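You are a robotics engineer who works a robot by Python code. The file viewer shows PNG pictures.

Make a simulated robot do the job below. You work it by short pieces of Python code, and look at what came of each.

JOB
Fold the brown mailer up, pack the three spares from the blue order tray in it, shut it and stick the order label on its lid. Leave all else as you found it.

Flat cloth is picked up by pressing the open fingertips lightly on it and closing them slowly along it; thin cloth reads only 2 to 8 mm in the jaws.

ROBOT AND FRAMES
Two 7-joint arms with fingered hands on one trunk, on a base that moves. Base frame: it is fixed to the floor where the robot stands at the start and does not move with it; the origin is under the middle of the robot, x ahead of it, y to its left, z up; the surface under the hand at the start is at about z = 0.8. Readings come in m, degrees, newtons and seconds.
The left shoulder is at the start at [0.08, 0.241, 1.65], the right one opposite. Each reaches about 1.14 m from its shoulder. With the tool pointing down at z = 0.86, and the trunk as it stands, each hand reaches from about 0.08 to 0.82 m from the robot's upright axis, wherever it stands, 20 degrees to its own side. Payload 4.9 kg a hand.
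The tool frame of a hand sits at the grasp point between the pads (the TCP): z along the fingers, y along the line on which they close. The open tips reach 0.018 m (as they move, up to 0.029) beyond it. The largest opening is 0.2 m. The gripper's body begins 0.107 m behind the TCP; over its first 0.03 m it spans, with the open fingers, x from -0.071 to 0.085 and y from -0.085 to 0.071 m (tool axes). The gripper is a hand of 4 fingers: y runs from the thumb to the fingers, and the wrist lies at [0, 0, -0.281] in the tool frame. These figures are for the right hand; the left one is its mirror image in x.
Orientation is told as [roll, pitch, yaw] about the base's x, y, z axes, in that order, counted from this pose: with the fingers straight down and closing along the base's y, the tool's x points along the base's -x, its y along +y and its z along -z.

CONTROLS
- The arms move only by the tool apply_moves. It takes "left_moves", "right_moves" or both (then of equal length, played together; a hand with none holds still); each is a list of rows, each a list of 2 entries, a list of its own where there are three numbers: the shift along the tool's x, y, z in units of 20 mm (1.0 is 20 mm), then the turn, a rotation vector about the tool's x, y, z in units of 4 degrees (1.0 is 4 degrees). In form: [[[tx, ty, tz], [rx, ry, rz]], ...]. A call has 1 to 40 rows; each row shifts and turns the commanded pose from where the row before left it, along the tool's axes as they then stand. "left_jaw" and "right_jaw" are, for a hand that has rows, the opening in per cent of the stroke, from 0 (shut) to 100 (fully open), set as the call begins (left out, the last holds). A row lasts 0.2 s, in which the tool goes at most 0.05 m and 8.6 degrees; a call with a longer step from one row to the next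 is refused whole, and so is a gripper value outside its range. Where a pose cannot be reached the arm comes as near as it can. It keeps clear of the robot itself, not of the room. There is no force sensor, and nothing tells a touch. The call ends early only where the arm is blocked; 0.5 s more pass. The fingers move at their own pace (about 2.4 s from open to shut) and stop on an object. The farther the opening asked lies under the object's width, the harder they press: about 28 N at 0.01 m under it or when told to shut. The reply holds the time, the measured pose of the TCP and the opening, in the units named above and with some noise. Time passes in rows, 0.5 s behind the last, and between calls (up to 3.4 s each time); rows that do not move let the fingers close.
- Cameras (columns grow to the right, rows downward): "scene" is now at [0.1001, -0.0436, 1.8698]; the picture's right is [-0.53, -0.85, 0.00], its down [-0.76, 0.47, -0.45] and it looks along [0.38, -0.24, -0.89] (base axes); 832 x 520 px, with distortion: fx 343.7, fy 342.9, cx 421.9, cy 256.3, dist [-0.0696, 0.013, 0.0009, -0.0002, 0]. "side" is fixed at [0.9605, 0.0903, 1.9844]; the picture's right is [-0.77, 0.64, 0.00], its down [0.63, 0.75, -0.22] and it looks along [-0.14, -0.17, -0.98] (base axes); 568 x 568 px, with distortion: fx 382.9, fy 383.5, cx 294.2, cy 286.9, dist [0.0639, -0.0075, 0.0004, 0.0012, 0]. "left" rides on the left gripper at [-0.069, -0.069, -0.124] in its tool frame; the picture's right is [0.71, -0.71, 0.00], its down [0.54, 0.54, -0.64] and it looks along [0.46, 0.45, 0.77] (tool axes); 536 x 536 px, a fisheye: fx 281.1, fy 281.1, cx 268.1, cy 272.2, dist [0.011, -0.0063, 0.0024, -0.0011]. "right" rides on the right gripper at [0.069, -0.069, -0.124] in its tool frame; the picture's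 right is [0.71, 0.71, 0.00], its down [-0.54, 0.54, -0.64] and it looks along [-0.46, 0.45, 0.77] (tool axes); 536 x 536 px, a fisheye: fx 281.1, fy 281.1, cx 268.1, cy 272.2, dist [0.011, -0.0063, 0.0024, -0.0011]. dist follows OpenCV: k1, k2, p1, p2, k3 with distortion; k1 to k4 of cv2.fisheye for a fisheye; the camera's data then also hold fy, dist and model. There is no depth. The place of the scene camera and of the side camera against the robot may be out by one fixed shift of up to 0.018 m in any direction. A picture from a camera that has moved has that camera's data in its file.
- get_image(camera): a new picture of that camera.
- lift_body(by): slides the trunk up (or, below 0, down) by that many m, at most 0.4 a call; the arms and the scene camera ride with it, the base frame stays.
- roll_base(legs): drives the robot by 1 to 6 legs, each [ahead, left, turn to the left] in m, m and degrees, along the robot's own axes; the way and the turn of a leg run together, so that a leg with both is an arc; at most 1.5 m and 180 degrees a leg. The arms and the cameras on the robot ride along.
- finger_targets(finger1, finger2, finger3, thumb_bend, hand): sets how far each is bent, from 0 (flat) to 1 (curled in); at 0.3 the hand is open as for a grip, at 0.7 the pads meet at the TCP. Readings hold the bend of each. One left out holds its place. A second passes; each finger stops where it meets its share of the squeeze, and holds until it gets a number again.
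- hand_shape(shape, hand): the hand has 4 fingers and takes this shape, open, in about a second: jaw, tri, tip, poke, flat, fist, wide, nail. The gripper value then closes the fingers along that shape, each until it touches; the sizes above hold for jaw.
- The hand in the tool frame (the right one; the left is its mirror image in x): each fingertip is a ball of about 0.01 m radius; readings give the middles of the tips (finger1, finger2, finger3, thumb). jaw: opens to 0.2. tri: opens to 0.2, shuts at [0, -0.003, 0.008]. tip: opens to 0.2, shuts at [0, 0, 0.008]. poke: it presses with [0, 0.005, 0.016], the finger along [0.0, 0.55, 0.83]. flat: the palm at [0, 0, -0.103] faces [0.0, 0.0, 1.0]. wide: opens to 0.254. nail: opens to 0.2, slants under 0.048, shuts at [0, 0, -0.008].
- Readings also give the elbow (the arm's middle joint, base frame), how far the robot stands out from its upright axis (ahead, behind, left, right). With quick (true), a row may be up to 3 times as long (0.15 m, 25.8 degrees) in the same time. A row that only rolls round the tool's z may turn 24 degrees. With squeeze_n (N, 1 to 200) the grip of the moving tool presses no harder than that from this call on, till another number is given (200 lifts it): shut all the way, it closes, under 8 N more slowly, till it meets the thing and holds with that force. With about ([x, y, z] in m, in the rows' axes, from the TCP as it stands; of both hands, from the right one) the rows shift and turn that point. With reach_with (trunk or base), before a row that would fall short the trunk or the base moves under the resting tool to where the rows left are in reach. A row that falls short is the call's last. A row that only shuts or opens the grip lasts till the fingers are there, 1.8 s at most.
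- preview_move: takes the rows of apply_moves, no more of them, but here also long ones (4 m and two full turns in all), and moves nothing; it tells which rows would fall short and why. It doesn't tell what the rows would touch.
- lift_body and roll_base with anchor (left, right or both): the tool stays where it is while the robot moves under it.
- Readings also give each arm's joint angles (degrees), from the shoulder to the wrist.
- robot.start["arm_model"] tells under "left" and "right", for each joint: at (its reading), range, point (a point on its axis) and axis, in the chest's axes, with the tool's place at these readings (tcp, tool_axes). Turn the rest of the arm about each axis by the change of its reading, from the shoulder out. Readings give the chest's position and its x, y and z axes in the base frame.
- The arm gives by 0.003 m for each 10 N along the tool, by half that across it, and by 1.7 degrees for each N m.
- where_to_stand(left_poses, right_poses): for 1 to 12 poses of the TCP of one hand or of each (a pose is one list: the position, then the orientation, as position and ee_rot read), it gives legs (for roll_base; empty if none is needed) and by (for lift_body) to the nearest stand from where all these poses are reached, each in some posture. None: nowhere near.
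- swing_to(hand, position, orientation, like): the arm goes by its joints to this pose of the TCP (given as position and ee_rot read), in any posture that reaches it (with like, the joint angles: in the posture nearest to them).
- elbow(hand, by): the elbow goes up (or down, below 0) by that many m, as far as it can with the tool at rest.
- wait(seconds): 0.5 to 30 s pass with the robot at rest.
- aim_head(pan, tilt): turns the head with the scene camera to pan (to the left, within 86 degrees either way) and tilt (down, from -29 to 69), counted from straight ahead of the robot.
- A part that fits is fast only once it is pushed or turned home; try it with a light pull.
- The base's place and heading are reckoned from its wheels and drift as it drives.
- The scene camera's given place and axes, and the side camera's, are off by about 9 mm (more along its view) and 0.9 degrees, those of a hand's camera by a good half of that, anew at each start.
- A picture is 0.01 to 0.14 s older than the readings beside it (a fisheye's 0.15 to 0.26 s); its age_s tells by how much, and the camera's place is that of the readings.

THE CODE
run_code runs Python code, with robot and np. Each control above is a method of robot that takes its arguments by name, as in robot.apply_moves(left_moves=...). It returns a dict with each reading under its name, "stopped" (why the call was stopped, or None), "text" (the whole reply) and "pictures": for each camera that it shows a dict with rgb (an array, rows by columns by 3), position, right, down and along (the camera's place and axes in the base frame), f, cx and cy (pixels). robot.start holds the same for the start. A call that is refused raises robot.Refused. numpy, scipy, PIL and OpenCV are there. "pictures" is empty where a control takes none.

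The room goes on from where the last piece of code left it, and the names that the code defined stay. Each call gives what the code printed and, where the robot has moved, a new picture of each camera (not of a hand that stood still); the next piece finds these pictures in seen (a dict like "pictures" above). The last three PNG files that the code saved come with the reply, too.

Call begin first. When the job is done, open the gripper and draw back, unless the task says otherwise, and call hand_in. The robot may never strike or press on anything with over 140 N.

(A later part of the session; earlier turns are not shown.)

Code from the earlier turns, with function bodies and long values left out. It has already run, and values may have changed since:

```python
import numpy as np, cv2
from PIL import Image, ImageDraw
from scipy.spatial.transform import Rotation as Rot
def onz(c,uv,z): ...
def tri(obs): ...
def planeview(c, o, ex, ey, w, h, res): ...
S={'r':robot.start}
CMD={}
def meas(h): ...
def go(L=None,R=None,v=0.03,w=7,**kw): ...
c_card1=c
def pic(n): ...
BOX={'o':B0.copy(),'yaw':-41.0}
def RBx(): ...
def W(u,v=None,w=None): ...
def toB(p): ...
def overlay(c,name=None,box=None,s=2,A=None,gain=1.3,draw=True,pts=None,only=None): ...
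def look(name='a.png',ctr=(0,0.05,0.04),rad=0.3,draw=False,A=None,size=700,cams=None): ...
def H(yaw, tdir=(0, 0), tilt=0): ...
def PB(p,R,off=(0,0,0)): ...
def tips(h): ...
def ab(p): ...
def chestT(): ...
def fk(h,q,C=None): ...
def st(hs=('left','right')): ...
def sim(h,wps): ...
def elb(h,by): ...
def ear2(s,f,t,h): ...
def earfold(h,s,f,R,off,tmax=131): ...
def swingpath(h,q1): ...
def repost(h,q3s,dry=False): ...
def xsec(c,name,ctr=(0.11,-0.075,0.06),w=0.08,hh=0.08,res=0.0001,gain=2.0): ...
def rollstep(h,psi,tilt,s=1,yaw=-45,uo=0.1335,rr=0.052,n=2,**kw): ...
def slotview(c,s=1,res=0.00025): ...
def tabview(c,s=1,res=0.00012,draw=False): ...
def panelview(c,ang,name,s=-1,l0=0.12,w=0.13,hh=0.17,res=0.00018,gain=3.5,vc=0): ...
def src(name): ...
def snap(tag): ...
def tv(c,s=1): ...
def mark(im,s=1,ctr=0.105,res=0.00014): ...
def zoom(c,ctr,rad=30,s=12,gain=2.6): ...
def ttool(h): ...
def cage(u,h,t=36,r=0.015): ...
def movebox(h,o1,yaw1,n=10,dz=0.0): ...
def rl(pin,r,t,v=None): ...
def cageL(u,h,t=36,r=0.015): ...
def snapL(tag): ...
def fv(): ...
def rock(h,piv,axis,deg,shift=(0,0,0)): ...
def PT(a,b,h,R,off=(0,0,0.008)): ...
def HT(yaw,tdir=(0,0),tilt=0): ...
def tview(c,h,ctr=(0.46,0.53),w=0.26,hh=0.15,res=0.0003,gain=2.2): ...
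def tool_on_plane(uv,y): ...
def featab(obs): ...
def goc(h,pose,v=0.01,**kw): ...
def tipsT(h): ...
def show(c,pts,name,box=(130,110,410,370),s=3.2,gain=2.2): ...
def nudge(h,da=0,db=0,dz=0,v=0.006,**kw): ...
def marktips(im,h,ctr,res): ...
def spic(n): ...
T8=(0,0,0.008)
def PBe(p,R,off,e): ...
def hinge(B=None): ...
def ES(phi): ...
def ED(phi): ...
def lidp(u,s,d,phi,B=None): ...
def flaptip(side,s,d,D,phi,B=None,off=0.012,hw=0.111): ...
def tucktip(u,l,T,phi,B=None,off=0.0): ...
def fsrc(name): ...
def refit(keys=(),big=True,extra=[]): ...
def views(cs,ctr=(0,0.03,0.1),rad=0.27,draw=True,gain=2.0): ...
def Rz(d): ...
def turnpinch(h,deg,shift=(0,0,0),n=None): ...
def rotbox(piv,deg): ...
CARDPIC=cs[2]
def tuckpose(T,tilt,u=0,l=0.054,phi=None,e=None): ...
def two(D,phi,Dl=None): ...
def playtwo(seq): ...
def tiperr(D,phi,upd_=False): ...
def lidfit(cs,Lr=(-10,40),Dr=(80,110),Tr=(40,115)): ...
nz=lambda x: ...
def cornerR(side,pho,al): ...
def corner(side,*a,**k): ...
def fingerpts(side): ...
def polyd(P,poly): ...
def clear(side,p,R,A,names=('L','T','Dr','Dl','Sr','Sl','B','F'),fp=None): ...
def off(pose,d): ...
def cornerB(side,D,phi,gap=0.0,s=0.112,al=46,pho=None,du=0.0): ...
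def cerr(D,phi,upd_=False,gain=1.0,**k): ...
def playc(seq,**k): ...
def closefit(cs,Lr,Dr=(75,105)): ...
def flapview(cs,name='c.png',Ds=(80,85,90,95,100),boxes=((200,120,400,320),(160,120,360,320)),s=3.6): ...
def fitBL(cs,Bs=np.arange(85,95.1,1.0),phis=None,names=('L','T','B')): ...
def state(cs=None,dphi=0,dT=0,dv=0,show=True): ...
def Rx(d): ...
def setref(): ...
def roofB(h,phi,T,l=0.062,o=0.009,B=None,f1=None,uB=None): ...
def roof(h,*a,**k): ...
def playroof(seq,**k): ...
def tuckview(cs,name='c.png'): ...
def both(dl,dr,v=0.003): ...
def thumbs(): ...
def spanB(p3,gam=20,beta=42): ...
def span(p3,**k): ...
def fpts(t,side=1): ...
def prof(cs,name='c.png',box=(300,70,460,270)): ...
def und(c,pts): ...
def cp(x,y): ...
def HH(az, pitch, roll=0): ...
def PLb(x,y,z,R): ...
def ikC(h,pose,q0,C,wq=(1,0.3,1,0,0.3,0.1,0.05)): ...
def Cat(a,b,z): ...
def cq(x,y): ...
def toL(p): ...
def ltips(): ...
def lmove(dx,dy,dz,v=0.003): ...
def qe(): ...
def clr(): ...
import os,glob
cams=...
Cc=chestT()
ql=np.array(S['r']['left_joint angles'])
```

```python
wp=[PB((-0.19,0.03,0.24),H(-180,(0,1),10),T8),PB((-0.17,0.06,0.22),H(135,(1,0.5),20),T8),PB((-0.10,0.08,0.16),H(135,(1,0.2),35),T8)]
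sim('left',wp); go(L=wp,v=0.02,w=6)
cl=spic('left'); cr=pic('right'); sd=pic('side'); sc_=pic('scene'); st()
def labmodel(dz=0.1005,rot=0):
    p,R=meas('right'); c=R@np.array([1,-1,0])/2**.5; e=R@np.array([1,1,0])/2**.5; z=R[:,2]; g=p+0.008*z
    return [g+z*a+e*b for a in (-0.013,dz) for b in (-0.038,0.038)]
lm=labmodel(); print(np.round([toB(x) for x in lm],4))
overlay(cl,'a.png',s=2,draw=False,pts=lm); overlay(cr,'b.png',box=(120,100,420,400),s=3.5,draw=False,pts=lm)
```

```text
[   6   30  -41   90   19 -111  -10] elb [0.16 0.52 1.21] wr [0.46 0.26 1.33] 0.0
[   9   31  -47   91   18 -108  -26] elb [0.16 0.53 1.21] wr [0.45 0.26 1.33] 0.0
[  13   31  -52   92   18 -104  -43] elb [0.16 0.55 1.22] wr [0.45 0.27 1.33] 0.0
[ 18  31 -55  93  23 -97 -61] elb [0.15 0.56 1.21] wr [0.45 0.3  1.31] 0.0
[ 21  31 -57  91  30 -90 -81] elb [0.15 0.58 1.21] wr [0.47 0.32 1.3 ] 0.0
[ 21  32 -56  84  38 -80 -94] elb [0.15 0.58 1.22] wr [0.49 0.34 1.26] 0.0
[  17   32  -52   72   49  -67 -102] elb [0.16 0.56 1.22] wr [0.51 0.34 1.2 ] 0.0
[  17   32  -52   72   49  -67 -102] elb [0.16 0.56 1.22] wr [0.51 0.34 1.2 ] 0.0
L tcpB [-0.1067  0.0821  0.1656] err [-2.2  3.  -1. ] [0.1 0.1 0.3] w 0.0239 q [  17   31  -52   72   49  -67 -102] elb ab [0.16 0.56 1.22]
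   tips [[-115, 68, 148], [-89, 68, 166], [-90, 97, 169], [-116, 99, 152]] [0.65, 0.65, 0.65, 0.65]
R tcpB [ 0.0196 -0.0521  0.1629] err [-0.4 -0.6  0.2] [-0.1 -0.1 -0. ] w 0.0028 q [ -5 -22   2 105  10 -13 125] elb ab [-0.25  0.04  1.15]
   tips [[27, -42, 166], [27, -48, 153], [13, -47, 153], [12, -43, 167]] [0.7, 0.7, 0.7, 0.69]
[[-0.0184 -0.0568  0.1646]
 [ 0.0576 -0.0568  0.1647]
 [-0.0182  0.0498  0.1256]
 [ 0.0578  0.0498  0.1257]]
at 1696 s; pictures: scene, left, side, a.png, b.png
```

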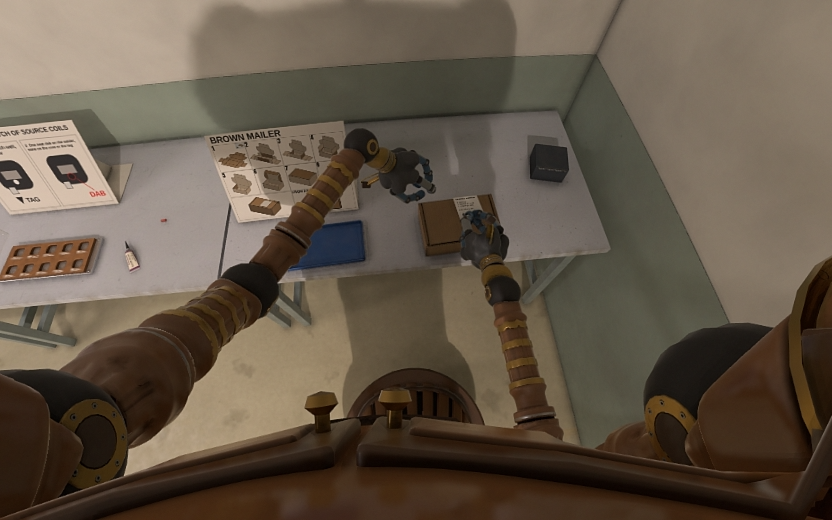

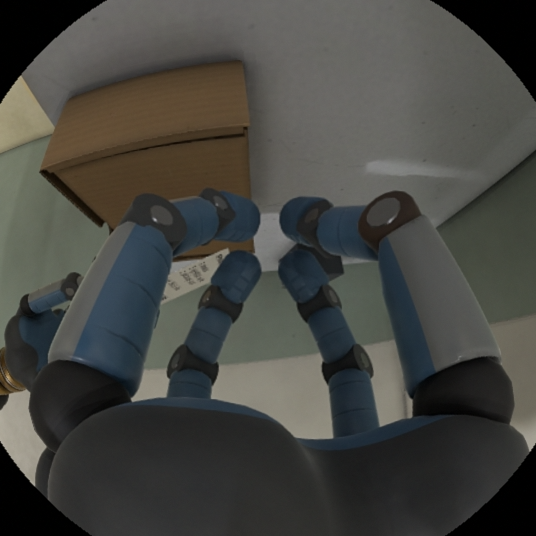

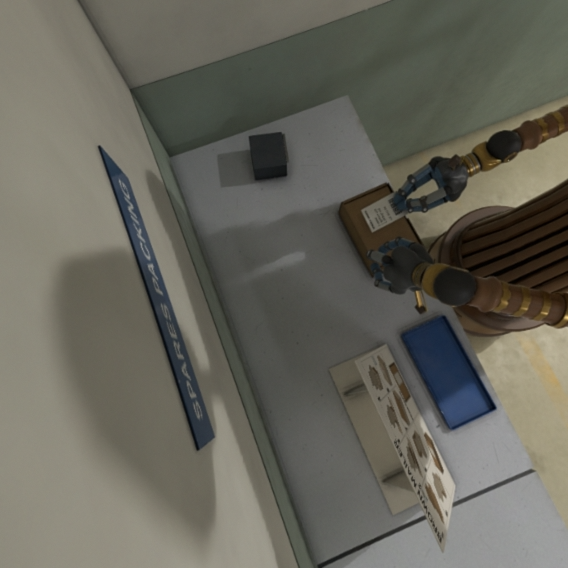

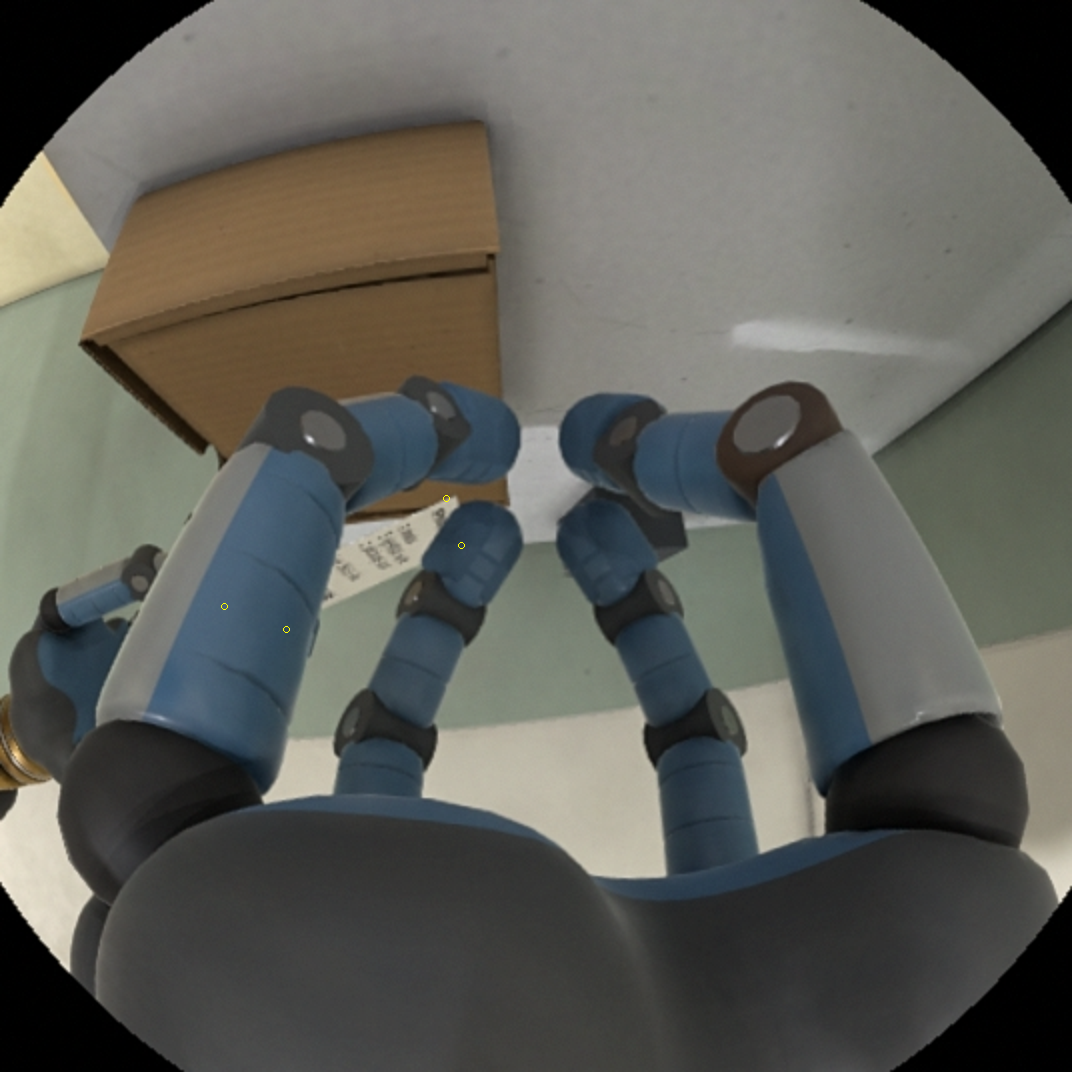

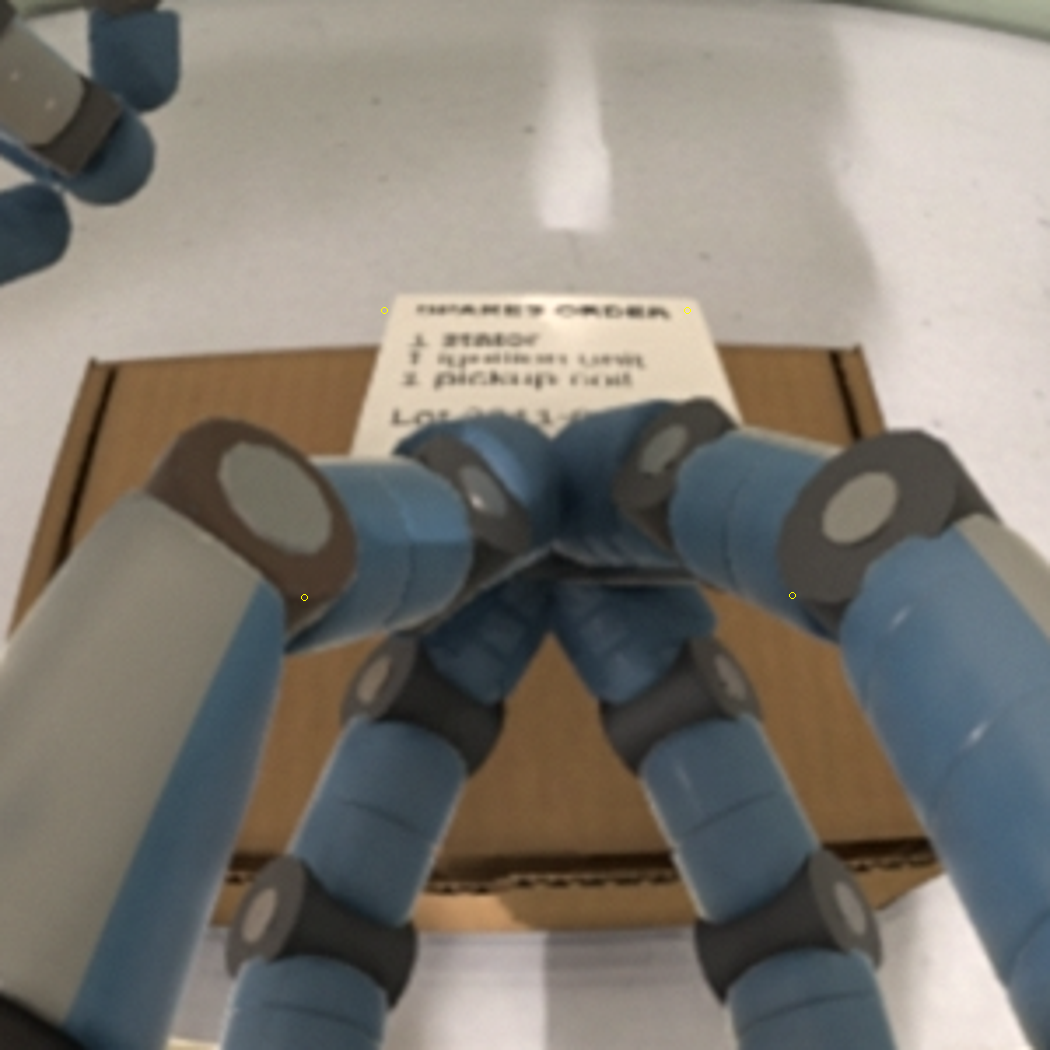

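```python
X,r=tri([(cr,cq(396,296)),(cl,(455/2-0.5,496/2-0.5))]); print(np.round(toB(X),4),r)
print('box far corners',[np.round(toB(onz(cr,cq(*uv),0.885)),4) for uv in ((91,360),(860,347))])
eR=goc('right',PB((0.019,-0.041,0.128),HH(BOX['yaw'],20),T8),v=0.006); qe(); print(clr(),eR)
go(L=[PB((-0.07,0.085,0.17),H(135,(0.6,1),12),T8)],v=0.015)
cl=spic('left'); cr=pic('right'); sd=pic('side'); sc_=pic('scene'); st()
lm=labmodel(0.102); print(np.round([toB(x) for x in lm],4))
overlay(cl,'a.png',s=2,draw=False,pts=lm); overlay(cr,'b.png',box=(120,100,420,400),s=3.5,draw=False,pts=lm)
look('c.png',ctr=(0.0,0,0.08),rad=0.18,cams={'scene':sc_,'side':sd})
```

```text
[-0.016   0.0544  0.125 ] [0.0010551893803655455, 0.0010551893803655652]
box far corners [array([-0.1204,  0.0789,  0.085 ]), array([0.1221, 0.0807, 0.085 ])]
[ -6 -21   3  99  12  -8 124] [-0.237  0.036  1.148] 0.0028 None
0.261 [-0.00076956 -0.00012767 -0.00106384]
L tcpB [-0.072   0.0846  0.1779] err [-1.2  1.   0.1] [-0.1 -0.   0. ] w 0.0239 q [  1  44 -58  65  31 -80 -80] elb ab [0.22 0.49 1.28]
   tips [[-87, 71, 166], [-56, 71, 169], [-56, 101, 174], [-87, 102, 172]] [0.65, 0.65, 0.65, 0.65]
R tcpB [ 0.021  -0.0492  0.1301] err [ 1.7 -0.   0.4] [-0.1 -0.1  0.1] w 0.0028 q [ -6 -21   3  99  12  -8 124] elb ab [-0.23  0.04  1.15]
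   tips [[29, -39, 133], [28, -45, 120], [14, -44, 121], [13, -40, 134]] [0.7, 0.7, 0.7, 0.69]
[[-0.017  -0.054   0.1318]
 [ 0.059  -0.0539  0.1319]
 [-0.017   0.054   0.0922]
 [ 0.059   0.0541  0.0924]]
at 1701 s; pictures: scene, right, left, side, a.png, b.png, c.png
```

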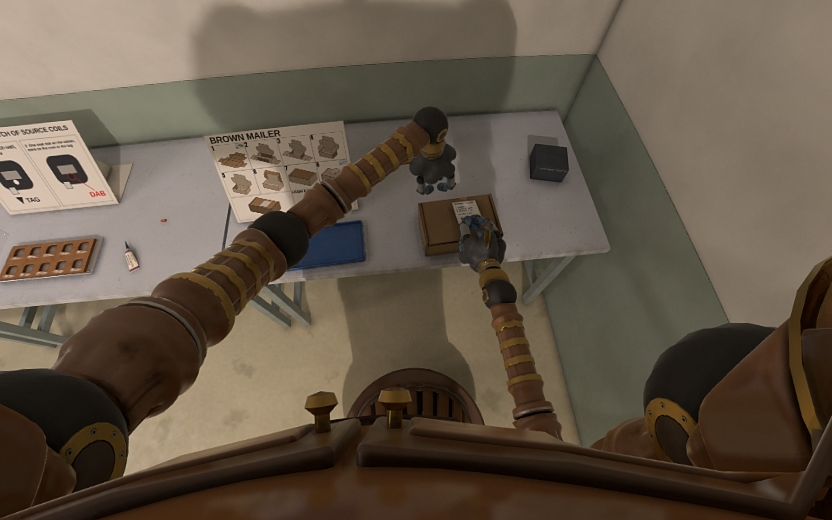

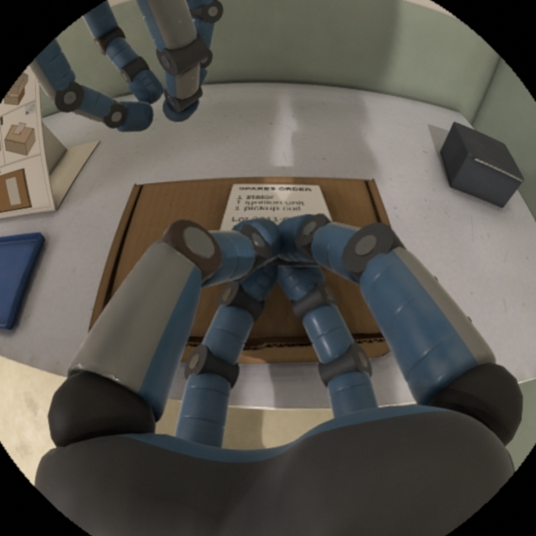

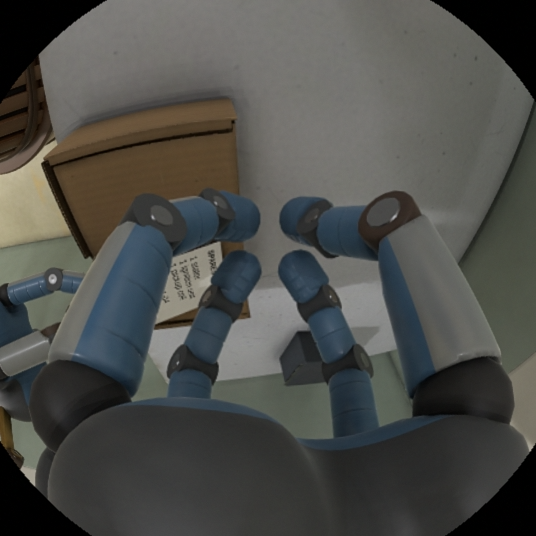

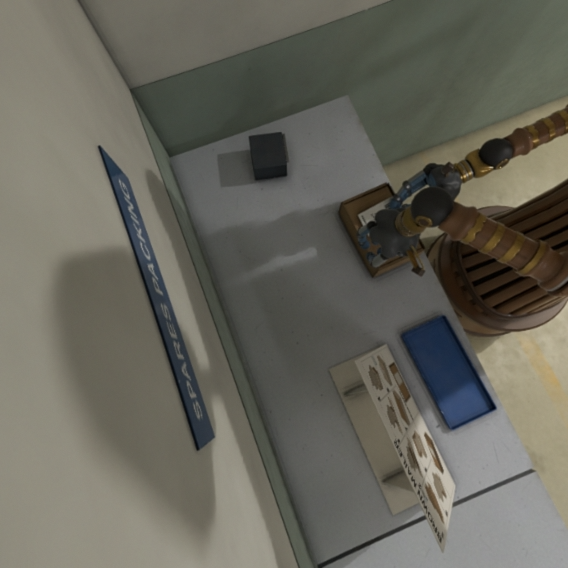

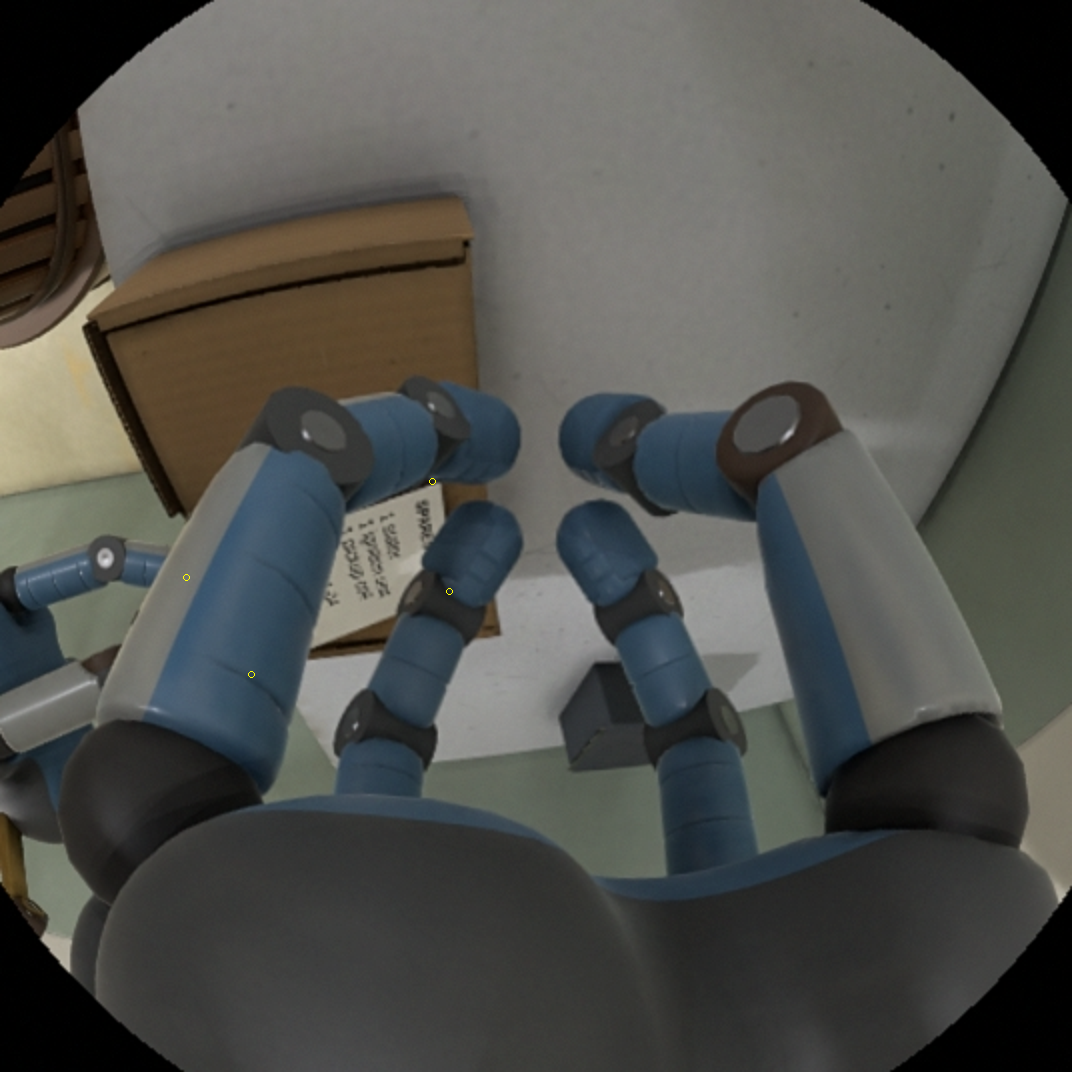

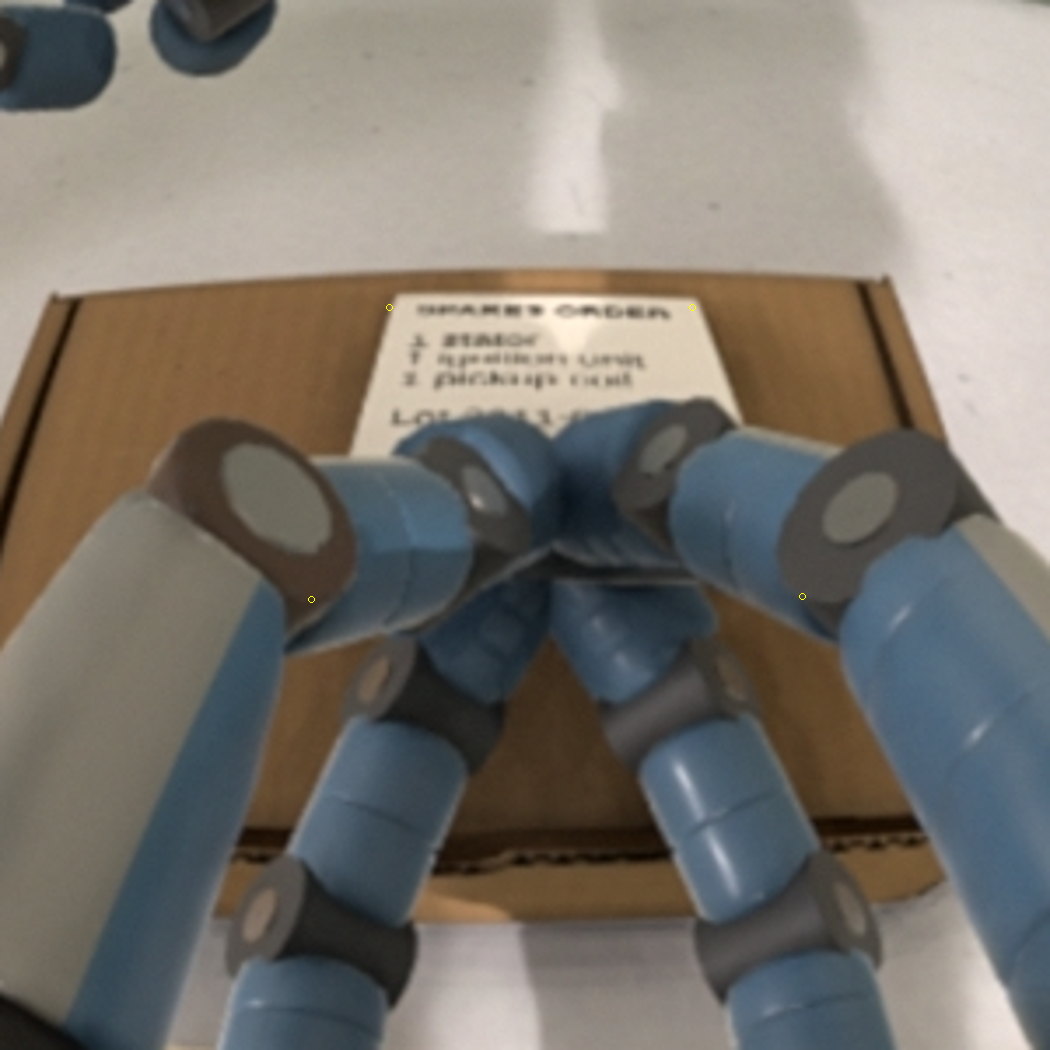

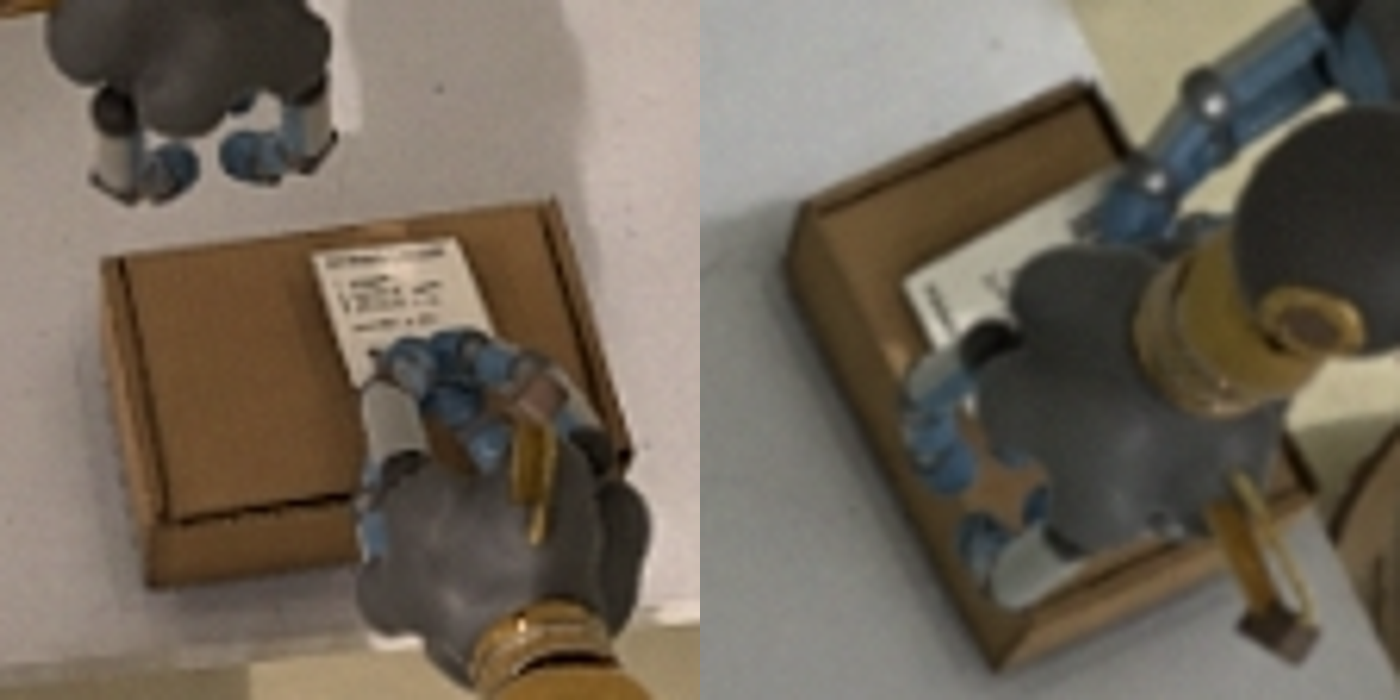

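```python
print('R label far',[np.round(toB(onz(cr,cq(*uv),0.895)),4) for uv in ((396,295),(696,298))])
print('R box far',[np.round(toB(onz(cr,cq(*uv),0.888)),4) for uv in ((53,294),(887,277))],np.round(toB(onz(cr,cq(550,269),0.884)),4))
print('R lid front',[np.round(toB(onz(cr,cq(*uv),0.884)),4) for uv in ((250,848),(550,832),(890,820))])
h2=lambda x,y:(x/2-0.5,y/2-0.5)
print('L label far-left',np.round(toB(onz(cl,h2(441,484),0.892)),4),'lid far',[np.round(toB(onz(cl,h2(*uv),0.881)),4) for uv in ((474,320),(488,490),(499,630))],'front',[np.round(toB(onz(cl,h2(*uv),0.881)),4) for uv in ((106,335),(140,430),(180,505))])
X,r=tri([(cr,cq(396,295)),(cl,h2(441,484))]); print(np.round(toB(X),4),r)
Image.fromarray(np.hstack([np.clip(planeview(c,W(0.0,0,0.085),RBx()[:,0],-RBx()[:,1],0.28,0.2,0.0004)*1.5,0,255).astype(np.uint8) for c in (sc_,cr)])).save('a.png')
```

```text
R label far [array([-0.0152,  0.0557,  0.095 ]), array([0.0597, 0.0548, 0.095 ])]
R box far [array([-0.1174,  0.0735,  0.088 ]), array([0.1184, 0.0759, 0.088 ])] [0.0239 0.078  0.084 ]
R lid front [array([-0.0358, -0.08  ,  0.084 ]), array([ 0.0205, -0.076 ,  0.084 ]), array([ 0.0869, -0.076 ,  0.084 ])]
L label far-left [-0.015   0.0578  0.092 ] lid far [array([-0.0865,  0.0777,  0.081 ]), array([0.0011, 0.0794, 0.081 ]), array([0.1166, 0.08  , 0.081 ])] front [array([-0.109 , -0.0729,  0.081 ]), array([-0.0615, -0.0753,  0.081 ]), array([-0.0159, -0.0732,  0.081 ])]
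[-0.0156  0.0579  0.0929] [0.00011437873330640646, 0.00011437873330655327]
at 1701 s; pictures: a.png
```

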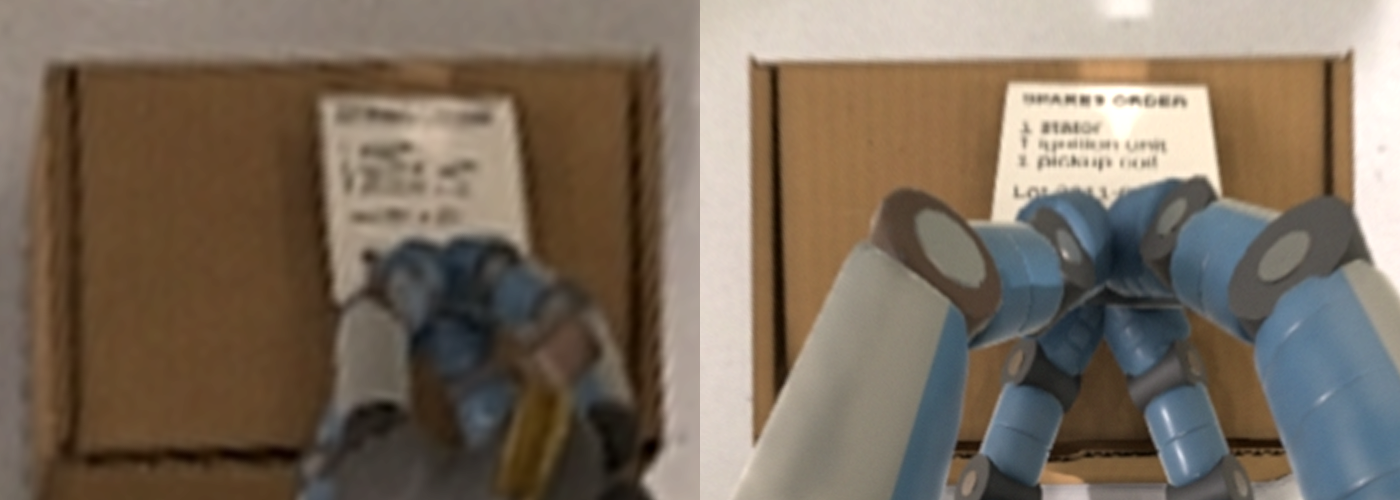

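```python
p,R=CMD['right']; piv=W(0.022,0.057,0.092); Q=Rot.from_rotvec([0,0,np.radians(1.2)]).as_matrix()
po=off((piv+Q@(p-piv),Q@R),(-0.0015,0.001,0))
go(R=[po],v=0.003,w=0.5)
go(R=[off(po,(0,0,-0.0105))],v=0.002); qe()
eL=goc('left',PB((0.02,0.0633,0.125),H(135,(0,1),10),T8),v=0.012)
cl=spic('left'); cr=pic('right'); st(); print(eL)
lm=labmodel(0.104); print(np.round([toB(x) for x in lm],4))
overlay(cl,'a.png',s=2,draw=False,pts=lm,gain=1.8); overlay(cr,'b.png',box=(120,100,420,400),s=3.5,draw=False,pts=lm)
```

```text
[-11 -20   7  97  15  -7 122] [-0.228  0.024  1.15 ] 0.0028 None
L tcpB [0.0174 0.0624 0.1321] err [-1.5  2.4 -0.7] [-0.1  0.1  0.1] w 0.0239 q [-19  51 -56  40  32 -73 -76] elb ab [0.23 0.37 1.33]
   tips [[2, 49, 122], [33, 49, 121], [33, 79, 126], [2, 79, 127]] [0.65, 0.65, 0.65, 0.65]
R tcpB [ 0.0213 -0.0466  0.1193] err [1.3 1.7 0.1] [-0.1 -0.  -0. ] w 0.0028 q [-11 -20   7  97  15  -7 122] elb ab [-0.23  0.02  1.15]
   tips [[29, -37, 124], [29, -42, 110], [14, -42, 110], [13, -37, 123]] [0.7, 0.7, 0.7, 0.69]
[-0.00149272  0.00156143 -0.00012154]
[[-0.0166 -0.052   0.121 ]
 [ 0.0594 -0.0505  0.121 ]
 [-0.0188  0.0578  0.0808]
 [ 0.0572  0.0593  0.0808]]
at 1708 s; pictures: scene, right, left, side, a.png, b.png
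```

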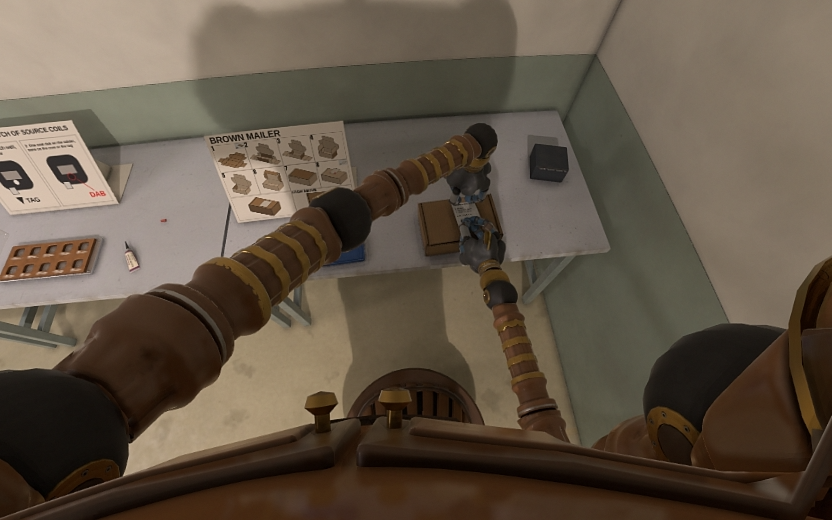

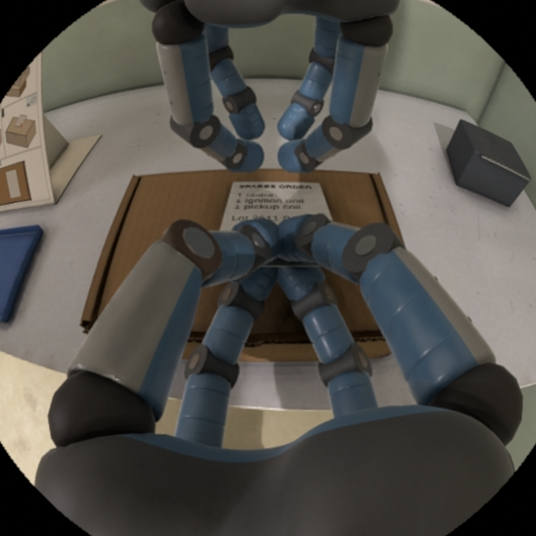

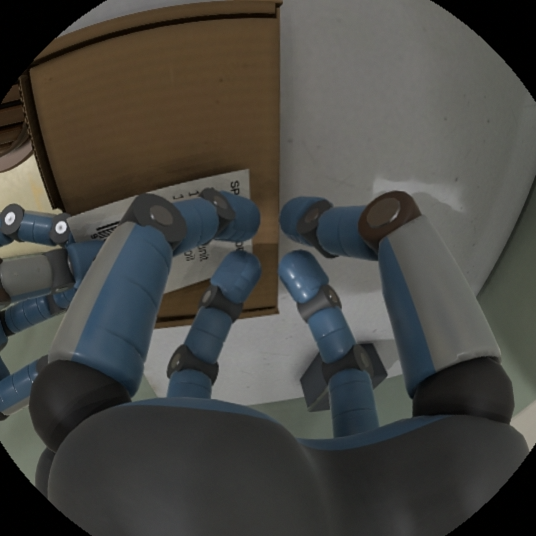

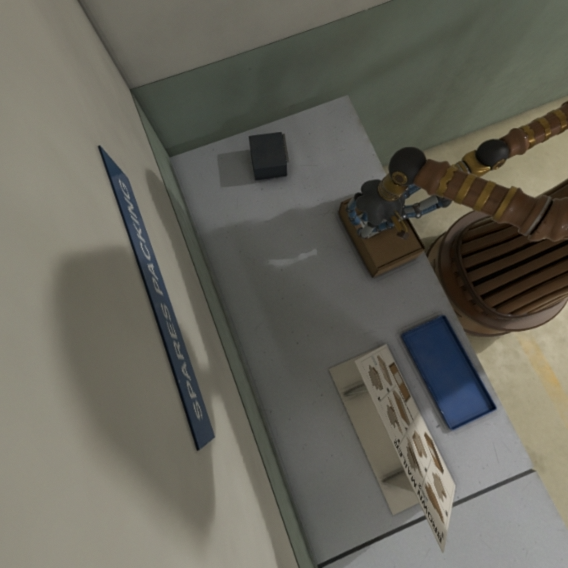

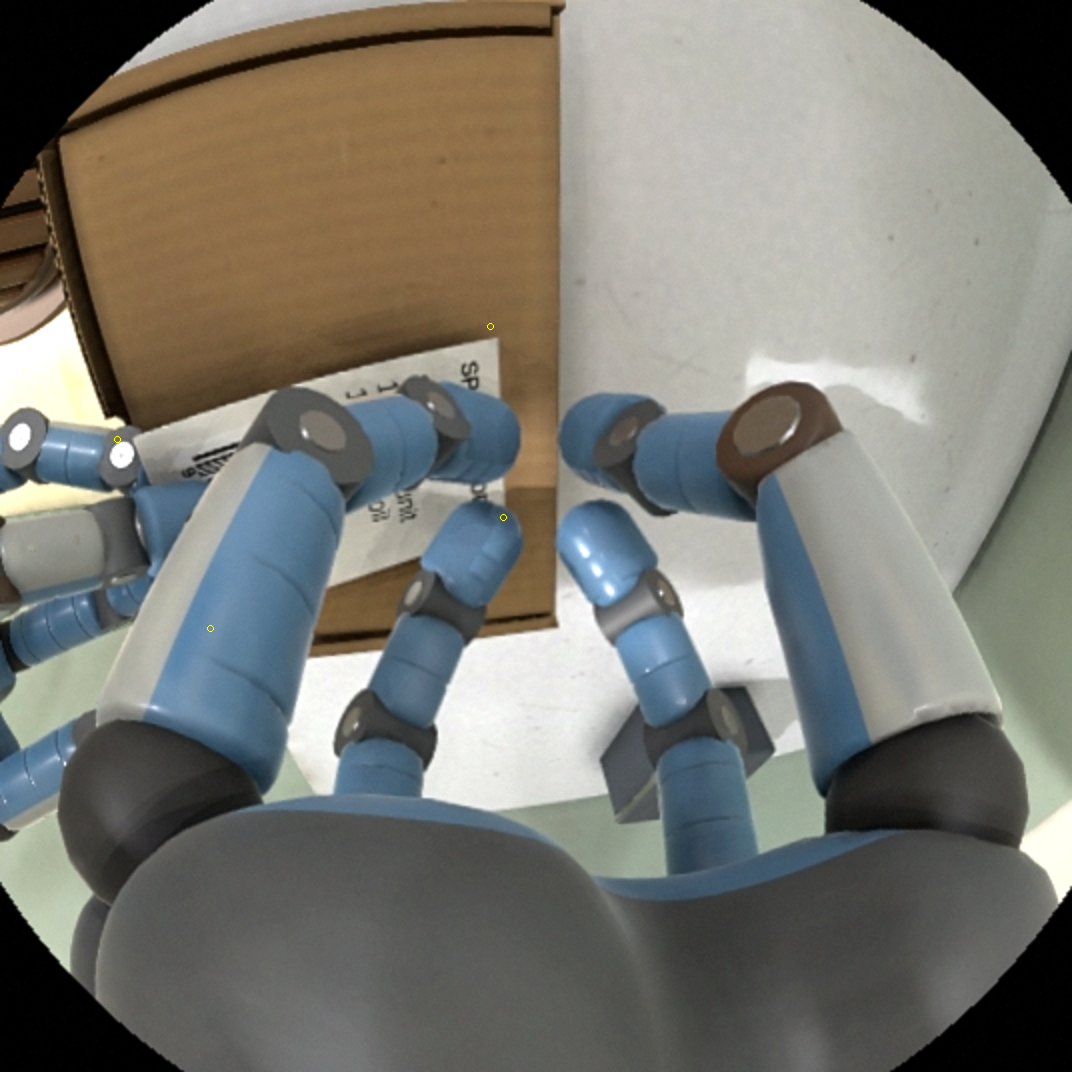

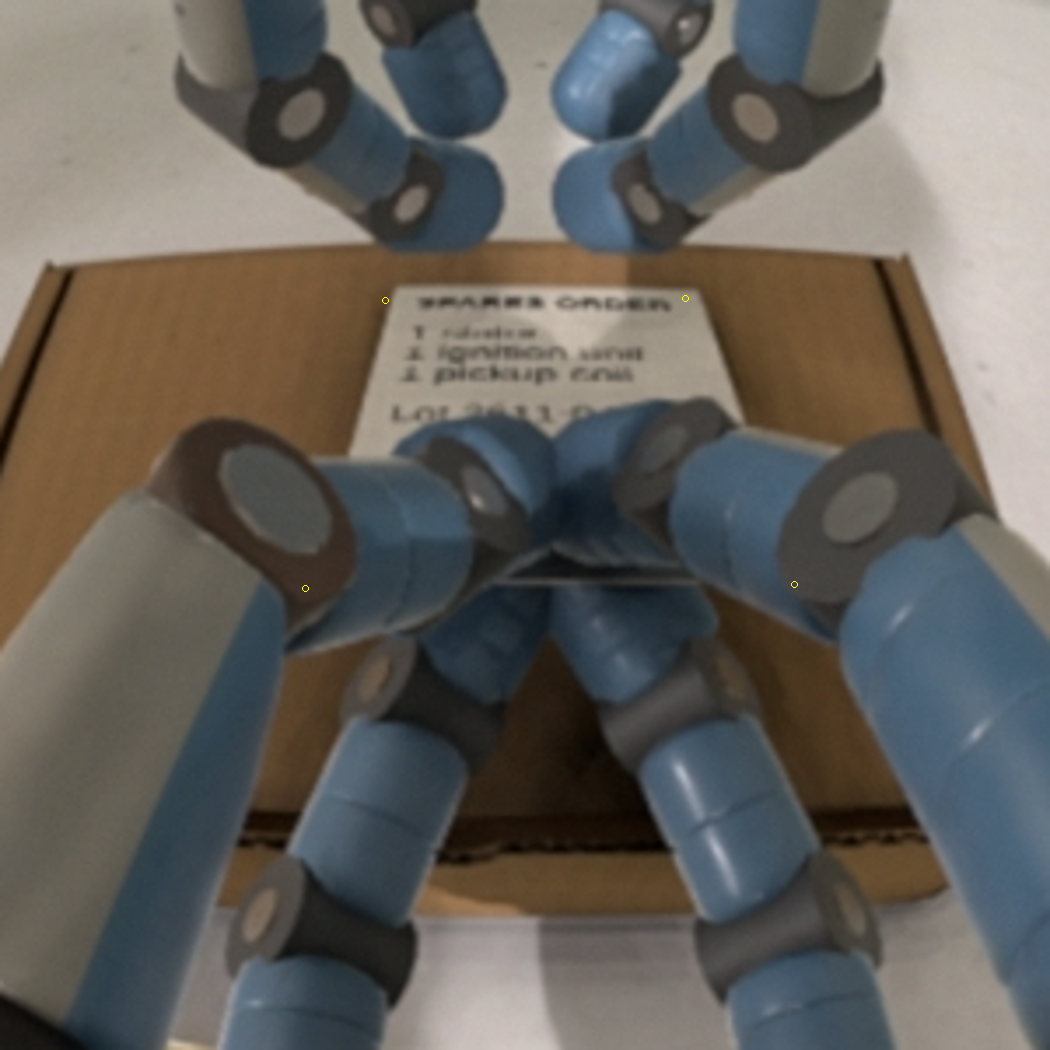

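```python
base=off(CMD['left'],(0.0045,-0.001,0))
def lrep():
    p,R=meas('left'); e=RBx().T@(p-CMD['left'][0])*1000; t=tips('left')
    print('cmd z %.4f'%toB(CMD['left'][0])[2],'err',np.round(e,1),'tips',np.round(t[:2]*1000,1).tolist(),np.round(np.array(S['r']['left_fingertips'])[:,2]*1000,1))
go(L=[off(base,(0,0,-0.016))],v=0.005); lrep()
for dz in (0.019,0.021,0.023,0.025):
    go(L=[off(base,(0,0,-dz))],v=0.002); lrep()
cl=spic('left'); cr=pic('right')
overlay(cl,'a.png',s=2,draw=False,gain=1.8); overlay(cr,'b.png',box=(120,100,420,400),s=3.5,draw=False)
```

```text
cmd z 0.1168 err [-2.6  1.3  0.2] tips [[5.0, 46.7, 106.4], [35.9, 46.9, 106.3]] [8.1 8.2 8.4 7.6]
cmd z 0.1138 err [-1.   0.9  0. ] tips [[6.6, 46.4, 103.2], [37.5, 46.5, 103.1]] [8.1 8.2 8.4 7.6]
cmd z 0.1118 err [-0.6  1.4  0.3] tips [[7.1, 46.9, 101.5], [38.0, 47.0, 101.4]] [8.1 8.2 8.4 7.6]
cmd z 0.1098 err [-2.2  2.1 -0.4] tips [[6.2, 47.9, 99.2], [36.3, 47.7, 98.7]] [7.8 8.2 8.4 7.6]
cmd z 0.1078 err [-1.9  2.4  1.3] tips [[6.5, 48.2, 98.9], [36.7, 48.0, 98.4]] [7.8 8.2 8.4 7.6]
at 1712 s; pictures: scene, left, side, a.png, b.png
```

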